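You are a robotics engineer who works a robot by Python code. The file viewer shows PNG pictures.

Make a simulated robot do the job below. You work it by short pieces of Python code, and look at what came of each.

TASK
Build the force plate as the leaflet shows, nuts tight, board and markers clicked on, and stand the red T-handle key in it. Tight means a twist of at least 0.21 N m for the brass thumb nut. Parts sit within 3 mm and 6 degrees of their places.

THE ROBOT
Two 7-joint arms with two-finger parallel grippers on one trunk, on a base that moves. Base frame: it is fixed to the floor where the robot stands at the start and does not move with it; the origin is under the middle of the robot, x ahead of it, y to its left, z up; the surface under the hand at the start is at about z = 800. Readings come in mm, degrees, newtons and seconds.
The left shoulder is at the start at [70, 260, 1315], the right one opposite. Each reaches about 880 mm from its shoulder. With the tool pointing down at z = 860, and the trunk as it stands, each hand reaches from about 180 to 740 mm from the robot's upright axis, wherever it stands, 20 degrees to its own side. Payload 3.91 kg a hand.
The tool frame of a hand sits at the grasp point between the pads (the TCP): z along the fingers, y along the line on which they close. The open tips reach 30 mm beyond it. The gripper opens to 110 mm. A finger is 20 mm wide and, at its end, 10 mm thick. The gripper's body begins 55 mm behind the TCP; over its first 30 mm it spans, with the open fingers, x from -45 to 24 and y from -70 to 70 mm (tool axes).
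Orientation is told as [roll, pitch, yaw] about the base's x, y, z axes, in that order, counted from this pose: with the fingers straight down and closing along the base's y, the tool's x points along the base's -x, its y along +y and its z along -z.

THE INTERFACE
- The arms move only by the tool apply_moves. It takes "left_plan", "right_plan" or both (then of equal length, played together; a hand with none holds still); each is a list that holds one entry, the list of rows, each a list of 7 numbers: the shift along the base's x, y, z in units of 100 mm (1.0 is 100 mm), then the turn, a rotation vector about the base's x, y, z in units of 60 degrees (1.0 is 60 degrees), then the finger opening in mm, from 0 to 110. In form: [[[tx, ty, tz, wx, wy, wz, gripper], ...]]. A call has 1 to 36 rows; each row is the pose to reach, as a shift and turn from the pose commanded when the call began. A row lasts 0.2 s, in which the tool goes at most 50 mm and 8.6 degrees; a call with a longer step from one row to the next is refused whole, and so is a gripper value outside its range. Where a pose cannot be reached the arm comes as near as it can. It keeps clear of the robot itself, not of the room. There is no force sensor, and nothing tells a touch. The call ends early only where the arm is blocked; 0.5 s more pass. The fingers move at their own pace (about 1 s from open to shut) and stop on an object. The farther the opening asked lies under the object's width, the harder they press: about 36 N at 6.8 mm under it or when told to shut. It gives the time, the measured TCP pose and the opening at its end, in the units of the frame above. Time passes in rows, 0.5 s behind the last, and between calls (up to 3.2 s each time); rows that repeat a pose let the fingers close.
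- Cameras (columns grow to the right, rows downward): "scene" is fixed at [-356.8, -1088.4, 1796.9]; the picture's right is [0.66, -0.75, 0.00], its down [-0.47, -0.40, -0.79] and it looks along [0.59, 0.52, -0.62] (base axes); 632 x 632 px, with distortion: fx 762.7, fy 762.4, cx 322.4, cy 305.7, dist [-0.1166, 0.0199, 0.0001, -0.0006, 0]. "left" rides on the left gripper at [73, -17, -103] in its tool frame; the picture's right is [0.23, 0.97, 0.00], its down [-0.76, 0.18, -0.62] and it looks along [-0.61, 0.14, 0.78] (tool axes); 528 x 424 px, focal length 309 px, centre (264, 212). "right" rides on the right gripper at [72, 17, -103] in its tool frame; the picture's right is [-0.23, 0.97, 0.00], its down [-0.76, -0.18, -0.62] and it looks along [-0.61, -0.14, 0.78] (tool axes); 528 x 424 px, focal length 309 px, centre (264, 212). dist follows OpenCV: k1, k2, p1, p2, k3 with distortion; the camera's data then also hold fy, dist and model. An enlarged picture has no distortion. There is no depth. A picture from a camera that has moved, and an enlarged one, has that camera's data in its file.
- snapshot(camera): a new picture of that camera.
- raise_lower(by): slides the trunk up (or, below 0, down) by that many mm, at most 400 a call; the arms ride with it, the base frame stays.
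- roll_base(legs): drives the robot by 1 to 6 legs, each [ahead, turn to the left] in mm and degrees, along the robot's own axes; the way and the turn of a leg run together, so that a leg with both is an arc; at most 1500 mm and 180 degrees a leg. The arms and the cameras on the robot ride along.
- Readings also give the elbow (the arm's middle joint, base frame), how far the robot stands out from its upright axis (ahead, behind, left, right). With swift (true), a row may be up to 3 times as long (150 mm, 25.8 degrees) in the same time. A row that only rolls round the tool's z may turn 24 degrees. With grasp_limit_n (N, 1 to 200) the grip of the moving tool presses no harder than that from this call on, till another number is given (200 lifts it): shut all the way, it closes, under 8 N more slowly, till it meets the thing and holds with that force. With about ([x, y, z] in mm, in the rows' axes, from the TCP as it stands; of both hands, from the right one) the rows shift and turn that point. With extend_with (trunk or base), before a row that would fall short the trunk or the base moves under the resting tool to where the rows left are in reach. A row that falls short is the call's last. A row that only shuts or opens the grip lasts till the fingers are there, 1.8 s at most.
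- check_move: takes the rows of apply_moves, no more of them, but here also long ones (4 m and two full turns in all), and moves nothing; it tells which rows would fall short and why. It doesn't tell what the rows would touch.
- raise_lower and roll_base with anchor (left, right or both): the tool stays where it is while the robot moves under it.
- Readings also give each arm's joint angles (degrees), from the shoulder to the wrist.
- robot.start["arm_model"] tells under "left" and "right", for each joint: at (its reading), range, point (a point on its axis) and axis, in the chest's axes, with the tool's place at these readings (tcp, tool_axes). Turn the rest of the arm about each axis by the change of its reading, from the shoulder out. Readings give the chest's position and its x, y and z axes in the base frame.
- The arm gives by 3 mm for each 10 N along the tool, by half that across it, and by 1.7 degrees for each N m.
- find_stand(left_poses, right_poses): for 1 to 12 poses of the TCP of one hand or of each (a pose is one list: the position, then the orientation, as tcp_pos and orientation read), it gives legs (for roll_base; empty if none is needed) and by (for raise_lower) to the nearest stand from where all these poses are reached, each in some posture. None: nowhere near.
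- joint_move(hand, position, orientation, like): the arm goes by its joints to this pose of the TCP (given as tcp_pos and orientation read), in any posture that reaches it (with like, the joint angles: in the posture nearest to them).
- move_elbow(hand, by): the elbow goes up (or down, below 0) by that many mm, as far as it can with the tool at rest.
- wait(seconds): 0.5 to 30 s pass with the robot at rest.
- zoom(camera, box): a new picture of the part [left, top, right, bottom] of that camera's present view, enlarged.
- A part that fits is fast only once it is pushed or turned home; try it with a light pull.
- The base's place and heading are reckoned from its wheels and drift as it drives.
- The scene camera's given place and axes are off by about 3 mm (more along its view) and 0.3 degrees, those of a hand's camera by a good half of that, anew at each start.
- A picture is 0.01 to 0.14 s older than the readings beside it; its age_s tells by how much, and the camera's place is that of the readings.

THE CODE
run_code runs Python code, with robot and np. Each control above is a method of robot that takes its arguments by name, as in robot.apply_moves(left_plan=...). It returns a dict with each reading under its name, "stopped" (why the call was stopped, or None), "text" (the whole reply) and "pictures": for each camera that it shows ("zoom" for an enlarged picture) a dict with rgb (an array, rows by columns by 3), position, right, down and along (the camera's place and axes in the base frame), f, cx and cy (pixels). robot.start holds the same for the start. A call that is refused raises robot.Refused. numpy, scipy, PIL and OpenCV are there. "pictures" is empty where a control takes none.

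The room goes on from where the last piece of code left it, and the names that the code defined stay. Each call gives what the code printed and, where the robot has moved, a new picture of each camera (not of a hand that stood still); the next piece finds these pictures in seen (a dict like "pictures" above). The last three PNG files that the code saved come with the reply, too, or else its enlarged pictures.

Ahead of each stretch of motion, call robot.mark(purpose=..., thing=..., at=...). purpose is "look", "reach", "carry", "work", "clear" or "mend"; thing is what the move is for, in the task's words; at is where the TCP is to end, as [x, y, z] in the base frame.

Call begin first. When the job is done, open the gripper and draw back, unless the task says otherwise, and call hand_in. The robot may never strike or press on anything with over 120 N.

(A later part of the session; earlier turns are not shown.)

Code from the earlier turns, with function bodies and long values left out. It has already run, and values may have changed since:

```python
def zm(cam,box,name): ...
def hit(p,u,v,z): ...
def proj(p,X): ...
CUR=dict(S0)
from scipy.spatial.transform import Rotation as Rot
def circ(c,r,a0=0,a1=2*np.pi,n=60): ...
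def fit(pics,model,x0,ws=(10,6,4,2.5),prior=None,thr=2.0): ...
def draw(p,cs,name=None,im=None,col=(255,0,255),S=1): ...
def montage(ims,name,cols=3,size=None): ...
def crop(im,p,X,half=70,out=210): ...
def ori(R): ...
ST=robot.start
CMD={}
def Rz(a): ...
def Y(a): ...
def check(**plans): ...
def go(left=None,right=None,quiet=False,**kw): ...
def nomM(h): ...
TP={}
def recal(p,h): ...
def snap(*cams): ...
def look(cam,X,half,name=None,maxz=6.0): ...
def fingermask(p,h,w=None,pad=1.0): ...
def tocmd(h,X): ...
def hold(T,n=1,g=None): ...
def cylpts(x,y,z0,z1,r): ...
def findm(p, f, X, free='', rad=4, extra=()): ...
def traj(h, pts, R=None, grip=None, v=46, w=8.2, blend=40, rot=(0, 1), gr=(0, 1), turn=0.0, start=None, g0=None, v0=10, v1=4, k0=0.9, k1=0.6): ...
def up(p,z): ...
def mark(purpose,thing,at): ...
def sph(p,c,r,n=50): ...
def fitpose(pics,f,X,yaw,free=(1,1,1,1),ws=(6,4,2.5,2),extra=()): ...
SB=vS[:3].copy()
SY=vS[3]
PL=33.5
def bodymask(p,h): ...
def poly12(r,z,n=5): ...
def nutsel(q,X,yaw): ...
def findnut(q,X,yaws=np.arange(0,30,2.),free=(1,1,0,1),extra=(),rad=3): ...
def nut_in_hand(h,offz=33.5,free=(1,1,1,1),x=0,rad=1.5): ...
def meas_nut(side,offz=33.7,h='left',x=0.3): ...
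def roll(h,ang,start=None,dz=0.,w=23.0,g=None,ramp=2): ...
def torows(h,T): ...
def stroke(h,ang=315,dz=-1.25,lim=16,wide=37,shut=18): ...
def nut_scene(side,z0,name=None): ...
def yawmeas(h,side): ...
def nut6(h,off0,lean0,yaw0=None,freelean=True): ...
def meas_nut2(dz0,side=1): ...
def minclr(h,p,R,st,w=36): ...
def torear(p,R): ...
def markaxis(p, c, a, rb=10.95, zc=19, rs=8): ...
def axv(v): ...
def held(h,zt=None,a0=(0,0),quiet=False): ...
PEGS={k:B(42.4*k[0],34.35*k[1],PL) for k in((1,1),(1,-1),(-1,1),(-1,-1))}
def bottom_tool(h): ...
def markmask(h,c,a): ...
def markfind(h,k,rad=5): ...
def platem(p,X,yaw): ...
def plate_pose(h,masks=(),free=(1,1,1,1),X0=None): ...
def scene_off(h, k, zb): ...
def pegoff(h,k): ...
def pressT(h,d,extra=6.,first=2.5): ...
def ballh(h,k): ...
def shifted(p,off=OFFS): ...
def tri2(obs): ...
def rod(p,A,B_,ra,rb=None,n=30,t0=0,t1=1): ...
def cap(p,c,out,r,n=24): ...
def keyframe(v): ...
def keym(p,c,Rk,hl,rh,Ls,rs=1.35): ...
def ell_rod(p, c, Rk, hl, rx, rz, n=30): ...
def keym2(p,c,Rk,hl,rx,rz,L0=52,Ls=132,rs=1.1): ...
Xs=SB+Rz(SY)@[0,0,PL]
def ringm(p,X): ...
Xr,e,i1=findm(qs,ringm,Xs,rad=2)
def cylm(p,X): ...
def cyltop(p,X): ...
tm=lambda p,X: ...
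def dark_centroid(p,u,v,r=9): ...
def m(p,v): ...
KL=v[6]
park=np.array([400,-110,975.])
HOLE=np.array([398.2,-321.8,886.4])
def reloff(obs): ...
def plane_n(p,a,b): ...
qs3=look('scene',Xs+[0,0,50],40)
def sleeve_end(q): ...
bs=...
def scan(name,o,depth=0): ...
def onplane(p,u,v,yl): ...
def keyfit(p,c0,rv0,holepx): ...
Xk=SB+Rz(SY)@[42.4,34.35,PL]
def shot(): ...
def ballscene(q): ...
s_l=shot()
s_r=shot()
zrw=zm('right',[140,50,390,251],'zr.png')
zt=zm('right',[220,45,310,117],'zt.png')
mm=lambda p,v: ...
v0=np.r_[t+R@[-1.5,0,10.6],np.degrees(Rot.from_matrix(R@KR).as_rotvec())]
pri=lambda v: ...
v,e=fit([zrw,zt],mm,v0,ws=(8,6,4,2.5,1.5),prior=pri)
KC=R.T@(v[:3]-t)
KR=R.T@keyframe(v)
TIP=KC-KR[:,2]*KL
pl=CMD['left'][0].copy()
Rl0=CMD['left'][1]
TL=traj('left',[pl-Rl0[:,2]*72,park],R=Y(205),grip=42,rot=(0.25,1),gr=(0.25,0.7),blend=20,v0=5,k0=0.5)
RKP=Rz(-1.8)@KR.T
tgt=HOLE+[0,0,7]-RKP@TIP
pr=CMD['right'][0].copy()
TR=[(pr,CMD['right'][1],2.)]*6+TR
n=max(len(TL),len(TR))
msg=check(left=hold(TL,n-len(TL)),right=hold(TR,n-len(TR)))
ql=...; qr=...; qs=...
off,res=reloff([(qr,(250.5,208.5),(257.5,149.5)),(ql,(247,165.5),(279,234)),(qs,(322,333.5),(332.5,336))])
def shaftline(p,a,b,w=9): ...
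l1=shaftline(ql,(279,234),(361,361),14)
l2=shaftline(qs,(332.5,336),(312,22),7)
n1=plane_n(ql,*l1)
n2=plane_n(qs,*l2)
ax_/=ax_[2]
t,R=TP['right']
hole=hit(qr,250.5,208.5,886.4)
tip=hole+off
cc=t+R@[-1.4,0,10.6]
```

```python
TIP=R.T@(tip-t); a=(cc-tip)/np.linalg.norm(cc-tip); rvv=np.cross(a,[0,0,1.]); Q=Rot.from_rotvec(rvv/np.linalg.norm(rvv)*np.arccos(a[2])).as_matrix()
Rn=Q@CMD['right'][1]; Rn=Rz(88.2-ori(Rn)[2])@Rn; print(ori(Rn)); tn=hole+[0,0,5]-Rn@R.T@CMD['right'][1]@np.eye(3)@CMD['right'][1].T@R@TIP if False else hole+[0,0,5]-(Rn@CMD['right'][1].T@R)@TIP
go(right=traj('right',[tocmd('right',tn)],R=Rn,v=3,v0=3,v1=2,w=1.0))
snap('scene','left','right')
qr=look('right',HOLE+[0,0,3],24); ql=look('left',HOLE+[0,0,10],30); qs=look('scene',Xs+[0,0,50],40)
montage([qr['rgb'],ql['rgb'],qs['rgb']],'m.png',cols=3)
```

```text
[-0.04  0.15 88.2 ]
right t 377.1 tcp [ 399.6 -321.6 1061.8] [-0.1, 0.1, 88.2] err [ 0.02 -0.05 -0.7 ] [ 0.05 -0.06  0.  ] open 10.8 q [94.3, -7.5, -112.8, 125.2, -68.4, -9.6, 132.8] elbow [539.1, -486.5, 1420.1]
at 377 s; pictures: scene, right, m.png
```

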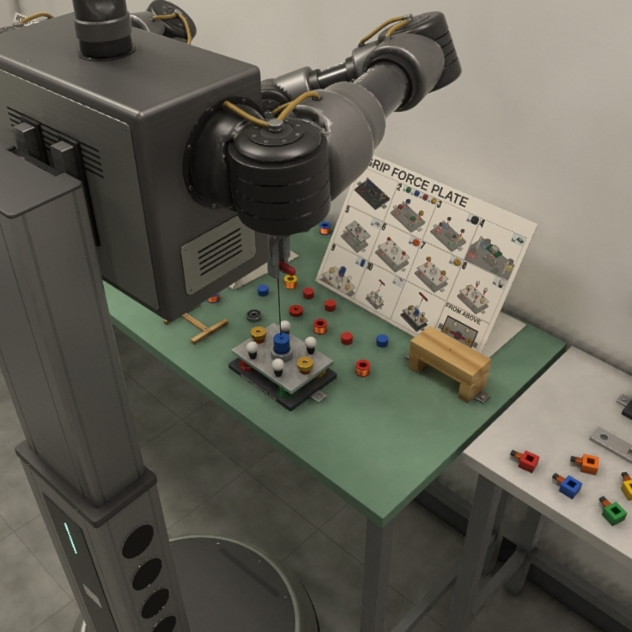

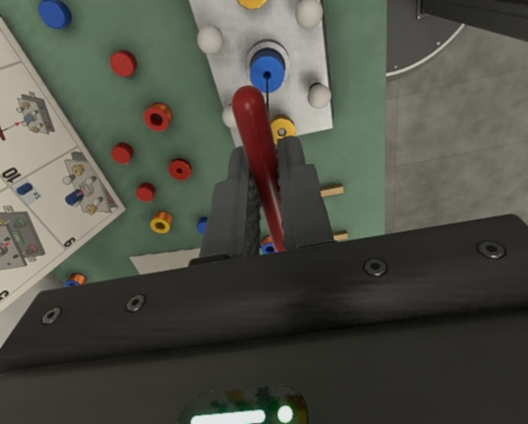

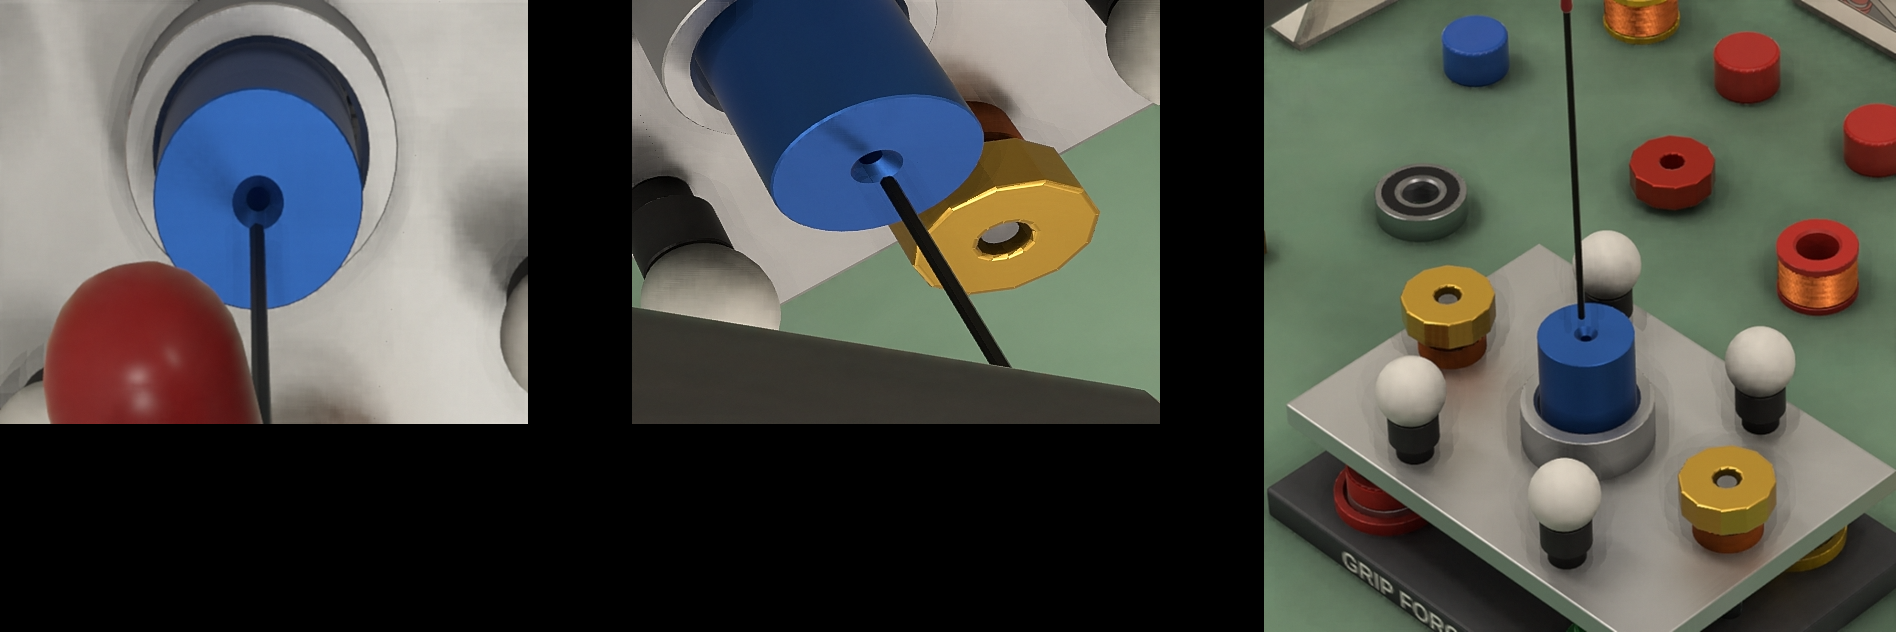

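```python
off,res=reloff([(qr,(258,201.5),(257.5,230.5)),(ql,(244.5,166),(256,181)),(qs,(322,333.5),(317.5,317.5))]); print('tip - hole',off,res)
assert np.linalg.norm(off[:2])<4 and 3<off[2]<8
z0=ST['right_tcp_pos'][2]; p0=CMD['right'][0].copy()
T=traj('right',[p0+[-off[0],-off[1],-1.5],p0+[-off[0],-off[1],-off[2]-33.3]],v=5,v0=1.5,k0=0.2,v1=2,blend=1); print(len(T))
go(right=T); print('sank',z0-ST['right_tcp_pos'][2],'expected',off[2]+31.9)
snap('scene','left','right')
qr=look('right',HOLE+[0,0,3],24); ql=look('left',HOLE+[0,0,10],30); qs5=look('scene',Xs+[0,0,50],40); print(sleeve_end(qs3),sleeve_end(qs5))
montage([qr['rgb'],ql['rgb'],qs5['rgb']],'m.png',cols=3)
```

```text
right [ 398.82 -322.59  886.4 ]
left [ 398.68 -324.22  886.4 ]
scene [ 402.5  -328.54  883.3 ]
tip - hole [0.8  2.45 4.97] [-0.35 -0.36 -0.51  0.   -0.02 -0.92]
11
right t 379.5 tcp [ 397.2 -322.8 1024.3] [-0.1, 0.1, 88.2] err [-1.59  1.2   0.07] [ 0.05 -0.06  0.  ] open 10.8 q [89.2, -7.6, -116.6, 121.9, -67.7, -14.2, 129.6] elbow [539.0, -484.0, 1384.1]
sank 37.5 expected 36.8699911093852
117.8 117.26666666666667
at 380 s; pictures: scene, right, m.png
```

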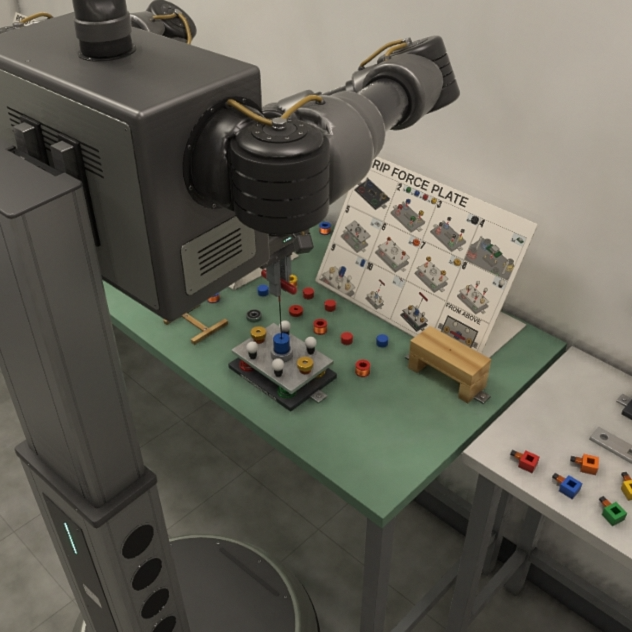

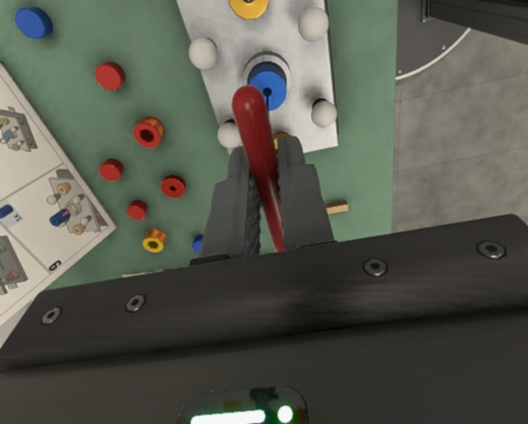

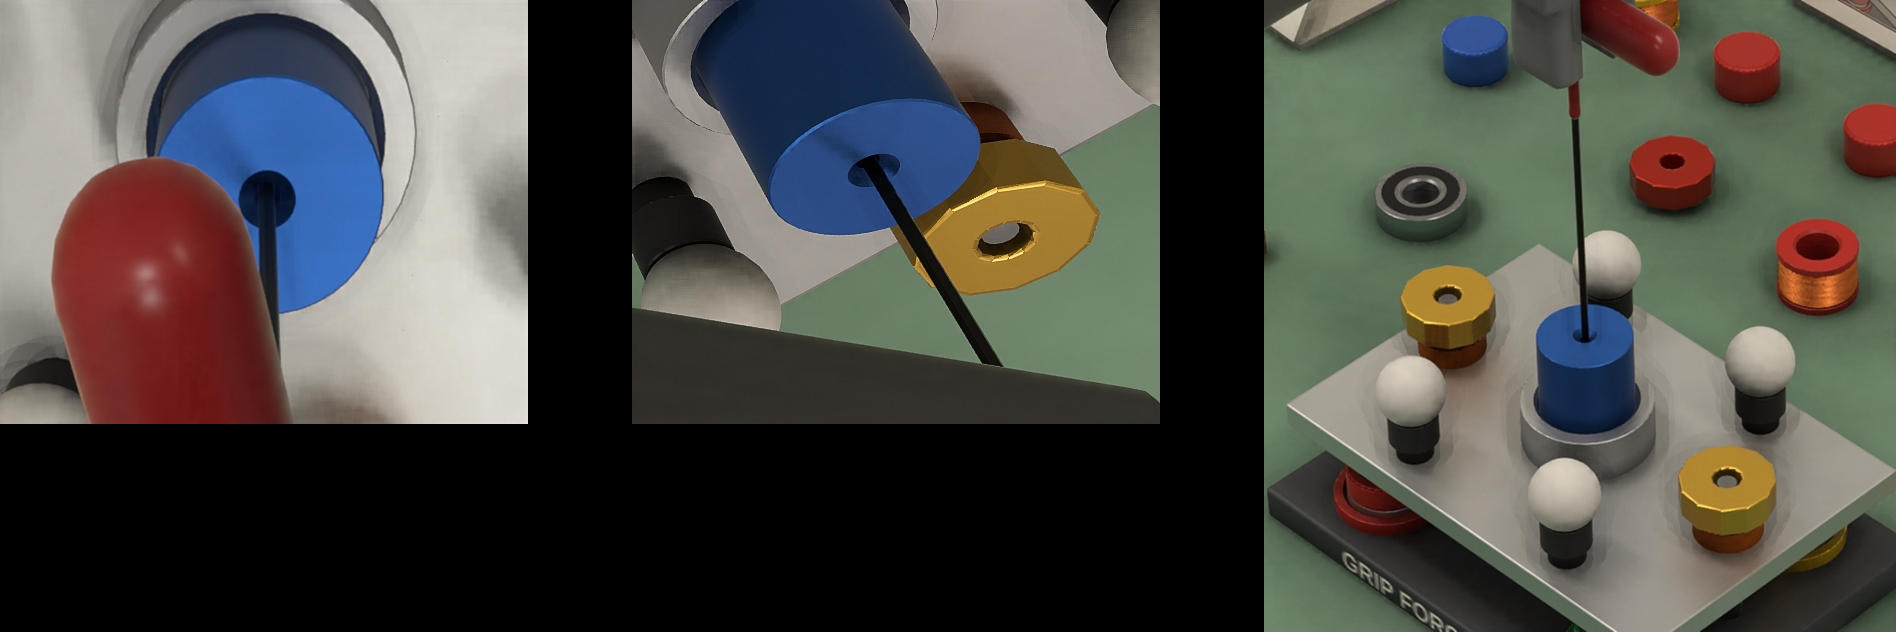

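```python
pr=CMD['right'][0].copy(); Rr0=CMD['right'][1]
mark('clear','red T-handle key',[480,-500,1085])
go(right=[(pr,Rr0,16.),(pr,Rr0,42.)])
snap('scene','right'); t,R=TP['right']
zrw=zm('right',[140,50,390,251],'zr.png'); recal(zrw,'right'); zrw['cam']='right'; fingermask(zrw,'right',pad=1.0); bodymask(zrw,'right')
vt,ims=plate_pose('right',[cylpts(398.3,-322,858,887,16),sph(CUR['right'],t+[0,-33,-12],12),sph(CUR['right'],t+[0,-15,-12],12)])
hp=proj(zrw,vt[:3]+[0,0,42])[0]
v,e,i=keyfit(zrw,t+R@[-1.4,0,10.6],np.array([0,0,-1.8]),hp); Rk=keyframe(v)
print(v,e,'lean',np.degrees(np.arccos(Rk[2,2])),'handle yaw - plate',np.degrees(np.arctan2(-Rk[0,1],Rk[1,1]))-vt[3],'in tool',R.T@(v[:3]-t))
montage([i],'m.png',cols=1)
```

```text
right t 380.9 tcp [ 397.7 -323.5 1024.1] [-0.1, 0.2, 88.2] err [-1.09  0.5  -0.13] [-0.05 -0.06  0.  ] open 42.0 q [89.1, -7.7, -116.7, 121.6, -67.7, -14.3, 129.5] elbow [534.0, -483.7, 1383.7]
plate [ 398.37 -321.26  843.75   -1.81] (0.47, 190)
[ 398.44 -325.53 1013.29   -0.38   -0.26   -1.98] (0.13, 83) lean 0.4635637854321471 handle yaw - plate -0.1720592364685798 in tool [ 2.27 -0.2  10.42]
at 381 s; pictures: scene, right, zr.png, m.png
```

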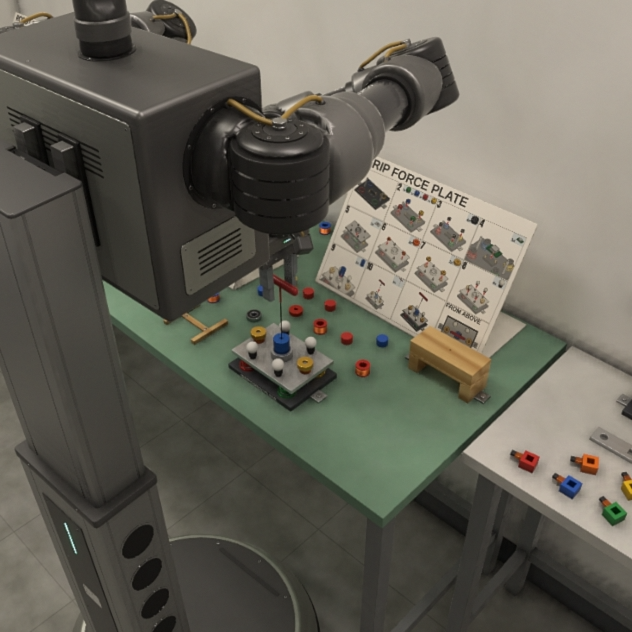

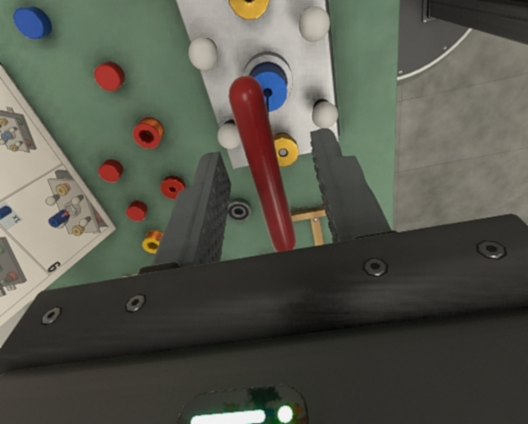

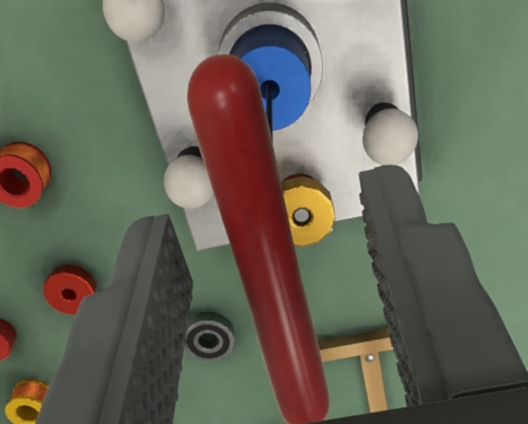

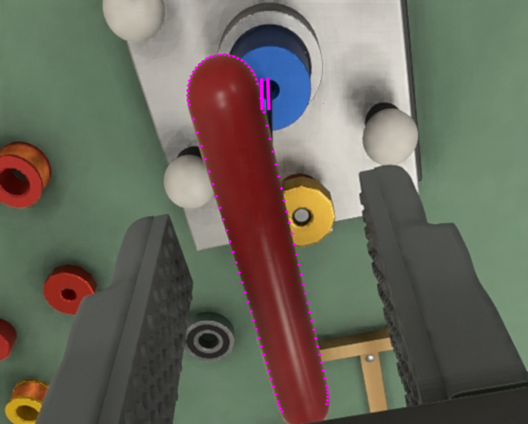

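```python
pr=CMD['right'][0].copy()
TR=traj('right',[up(pr,1088),[480,-500,1085]],blend=20,v=30,v0=6,k0=0.4); msg=check(right=TR); print(msg)
if msg.startswith('every row'): go(right=TR)
snap('scene','left','right')
vt,ims=plate_pose('left',[cylpts(398,-322,858,930,16)])
qs=look('scene',Xs+[0,0,25],60); Xr1,e,_=findm(qs,ringm,Xr,rad=1.5); out=[]
for k in PEGS:
    Xk_=SB+Rz(SY)@[42.4*k[0],34.35*k[1],PL]; q=look('scene',Xk_+[0,0,15],40); out.append(crop(q['rgb'],q,Xk_+[0,0,15],90,316))
    Xl=vt[:3]+Rz(vt[3])@[42.4*k[0],34.35*k[1],0]; ql=bodymask(fingermask(look('left',Xl+[0,0,16],22),'left'),'left'); ql['L']=1
    Xsn=Xr1+Rz(SY+0.3)@[42.4*k[0],34.35*k[1],0]
    if k!=(1,1): Xsn,es,_=findm(q,bs,Xsn,rad=1.0)
    mm=lambda p,v:[sph(p,(Xl if p.get('L') else Xsn)+v+[0,0,25],10.95,90)]
    v,e=fit([q,ql],mm,np.array([0,0,0.5]),ws=(6,4,3,2),prior=lambda v:v*0.05,thr=1.0); print(k,'ball off its place',v,e)
v,e,_=fitpose([qs],lambda p,X_,y:[circ(X_+[0,0,41.7],15,n=80)],Xr1,0,(0,0,1,0),ws=(4,3,2)); print('cylinder',round(v[2]-Xr1[2],2),e)
a2=look('scene',Xs+[0,0,100],110); mm=lambda p,v:keym2(p,np.r_[v[:2],Xr1[2]+170],Rot.from_rotvec(np.radians(v[2:5])).as_matrix(),36.15,6.1,7.95,52,126)
v0=np.array([Xr1[0],Xr1[1]-4,1.7,0,-2.0]); v,e=fit([a2],mm,v0,ws=(8,5,3,2),prior=lambda v:(v-v0)*np.array([.05,.05,.5,.5,.02])); print('key',v-[Xr1[0],Xr1[1],0,0,0],e)
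top=np.concatenate([np.concatenate(out[:2],1),np.concatenate(out[2:],1)],0)
montage([a2['rgb'],top],'m.png',cols=2)
```

```text
every row is in reach
right t 384.0 tcp [ 479.3 -502.7 1084.4] [-0.1, 0.1, 88.2] err [-0.7 -2.7 -0.6] [ 0.05 -0.06  0.  ] open 42.0 q [99.7, 27.0, -117.3, 131.7, -67.2, -8.3, 103.7] elbow [518.4, -712.3, 1444.6]
plate [ 397.86 -324.6   843.88   -1.86] (0.5, 310)
(1, 1) ball off its place [ 0.09 -0.04  0.27] (0.44, 133)
(1, -1) ball off its place [-0.06 -0.1   0.19] (0.35, 139)
(-1, 1) ball off its place [ 0.05 -0.15  0.17] (0.16, 98)
(-1, -1) ball off its place [ 0.03 -0.04  0.07] (0.35, 109)
cylinder -0.11 (0.3, 60)
key [-0.01 -3.18  1.21 -0.17 -2.48] (0.35, 142)
at 384 s; pictures: scene, right, m.png
```

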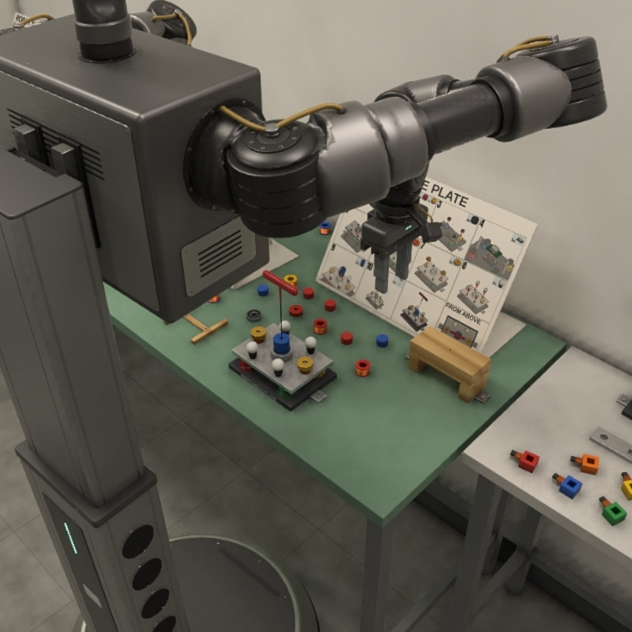

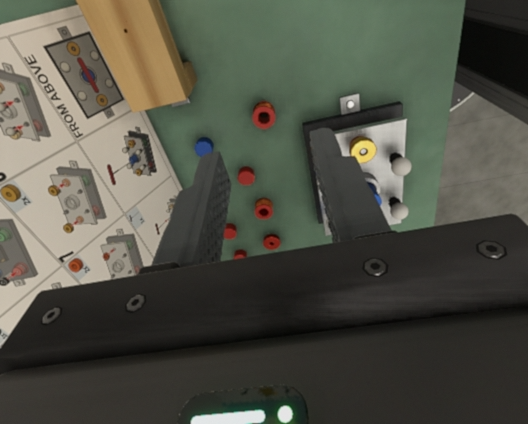

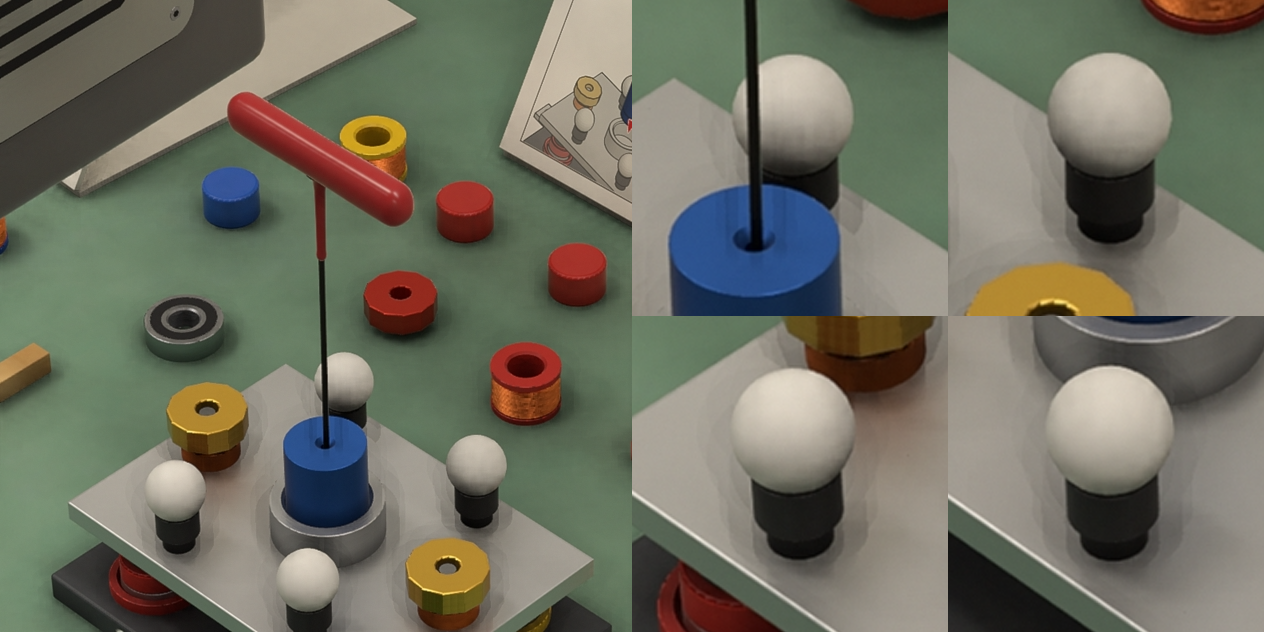

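Request:
hand_in()

```text
Handed in.
```

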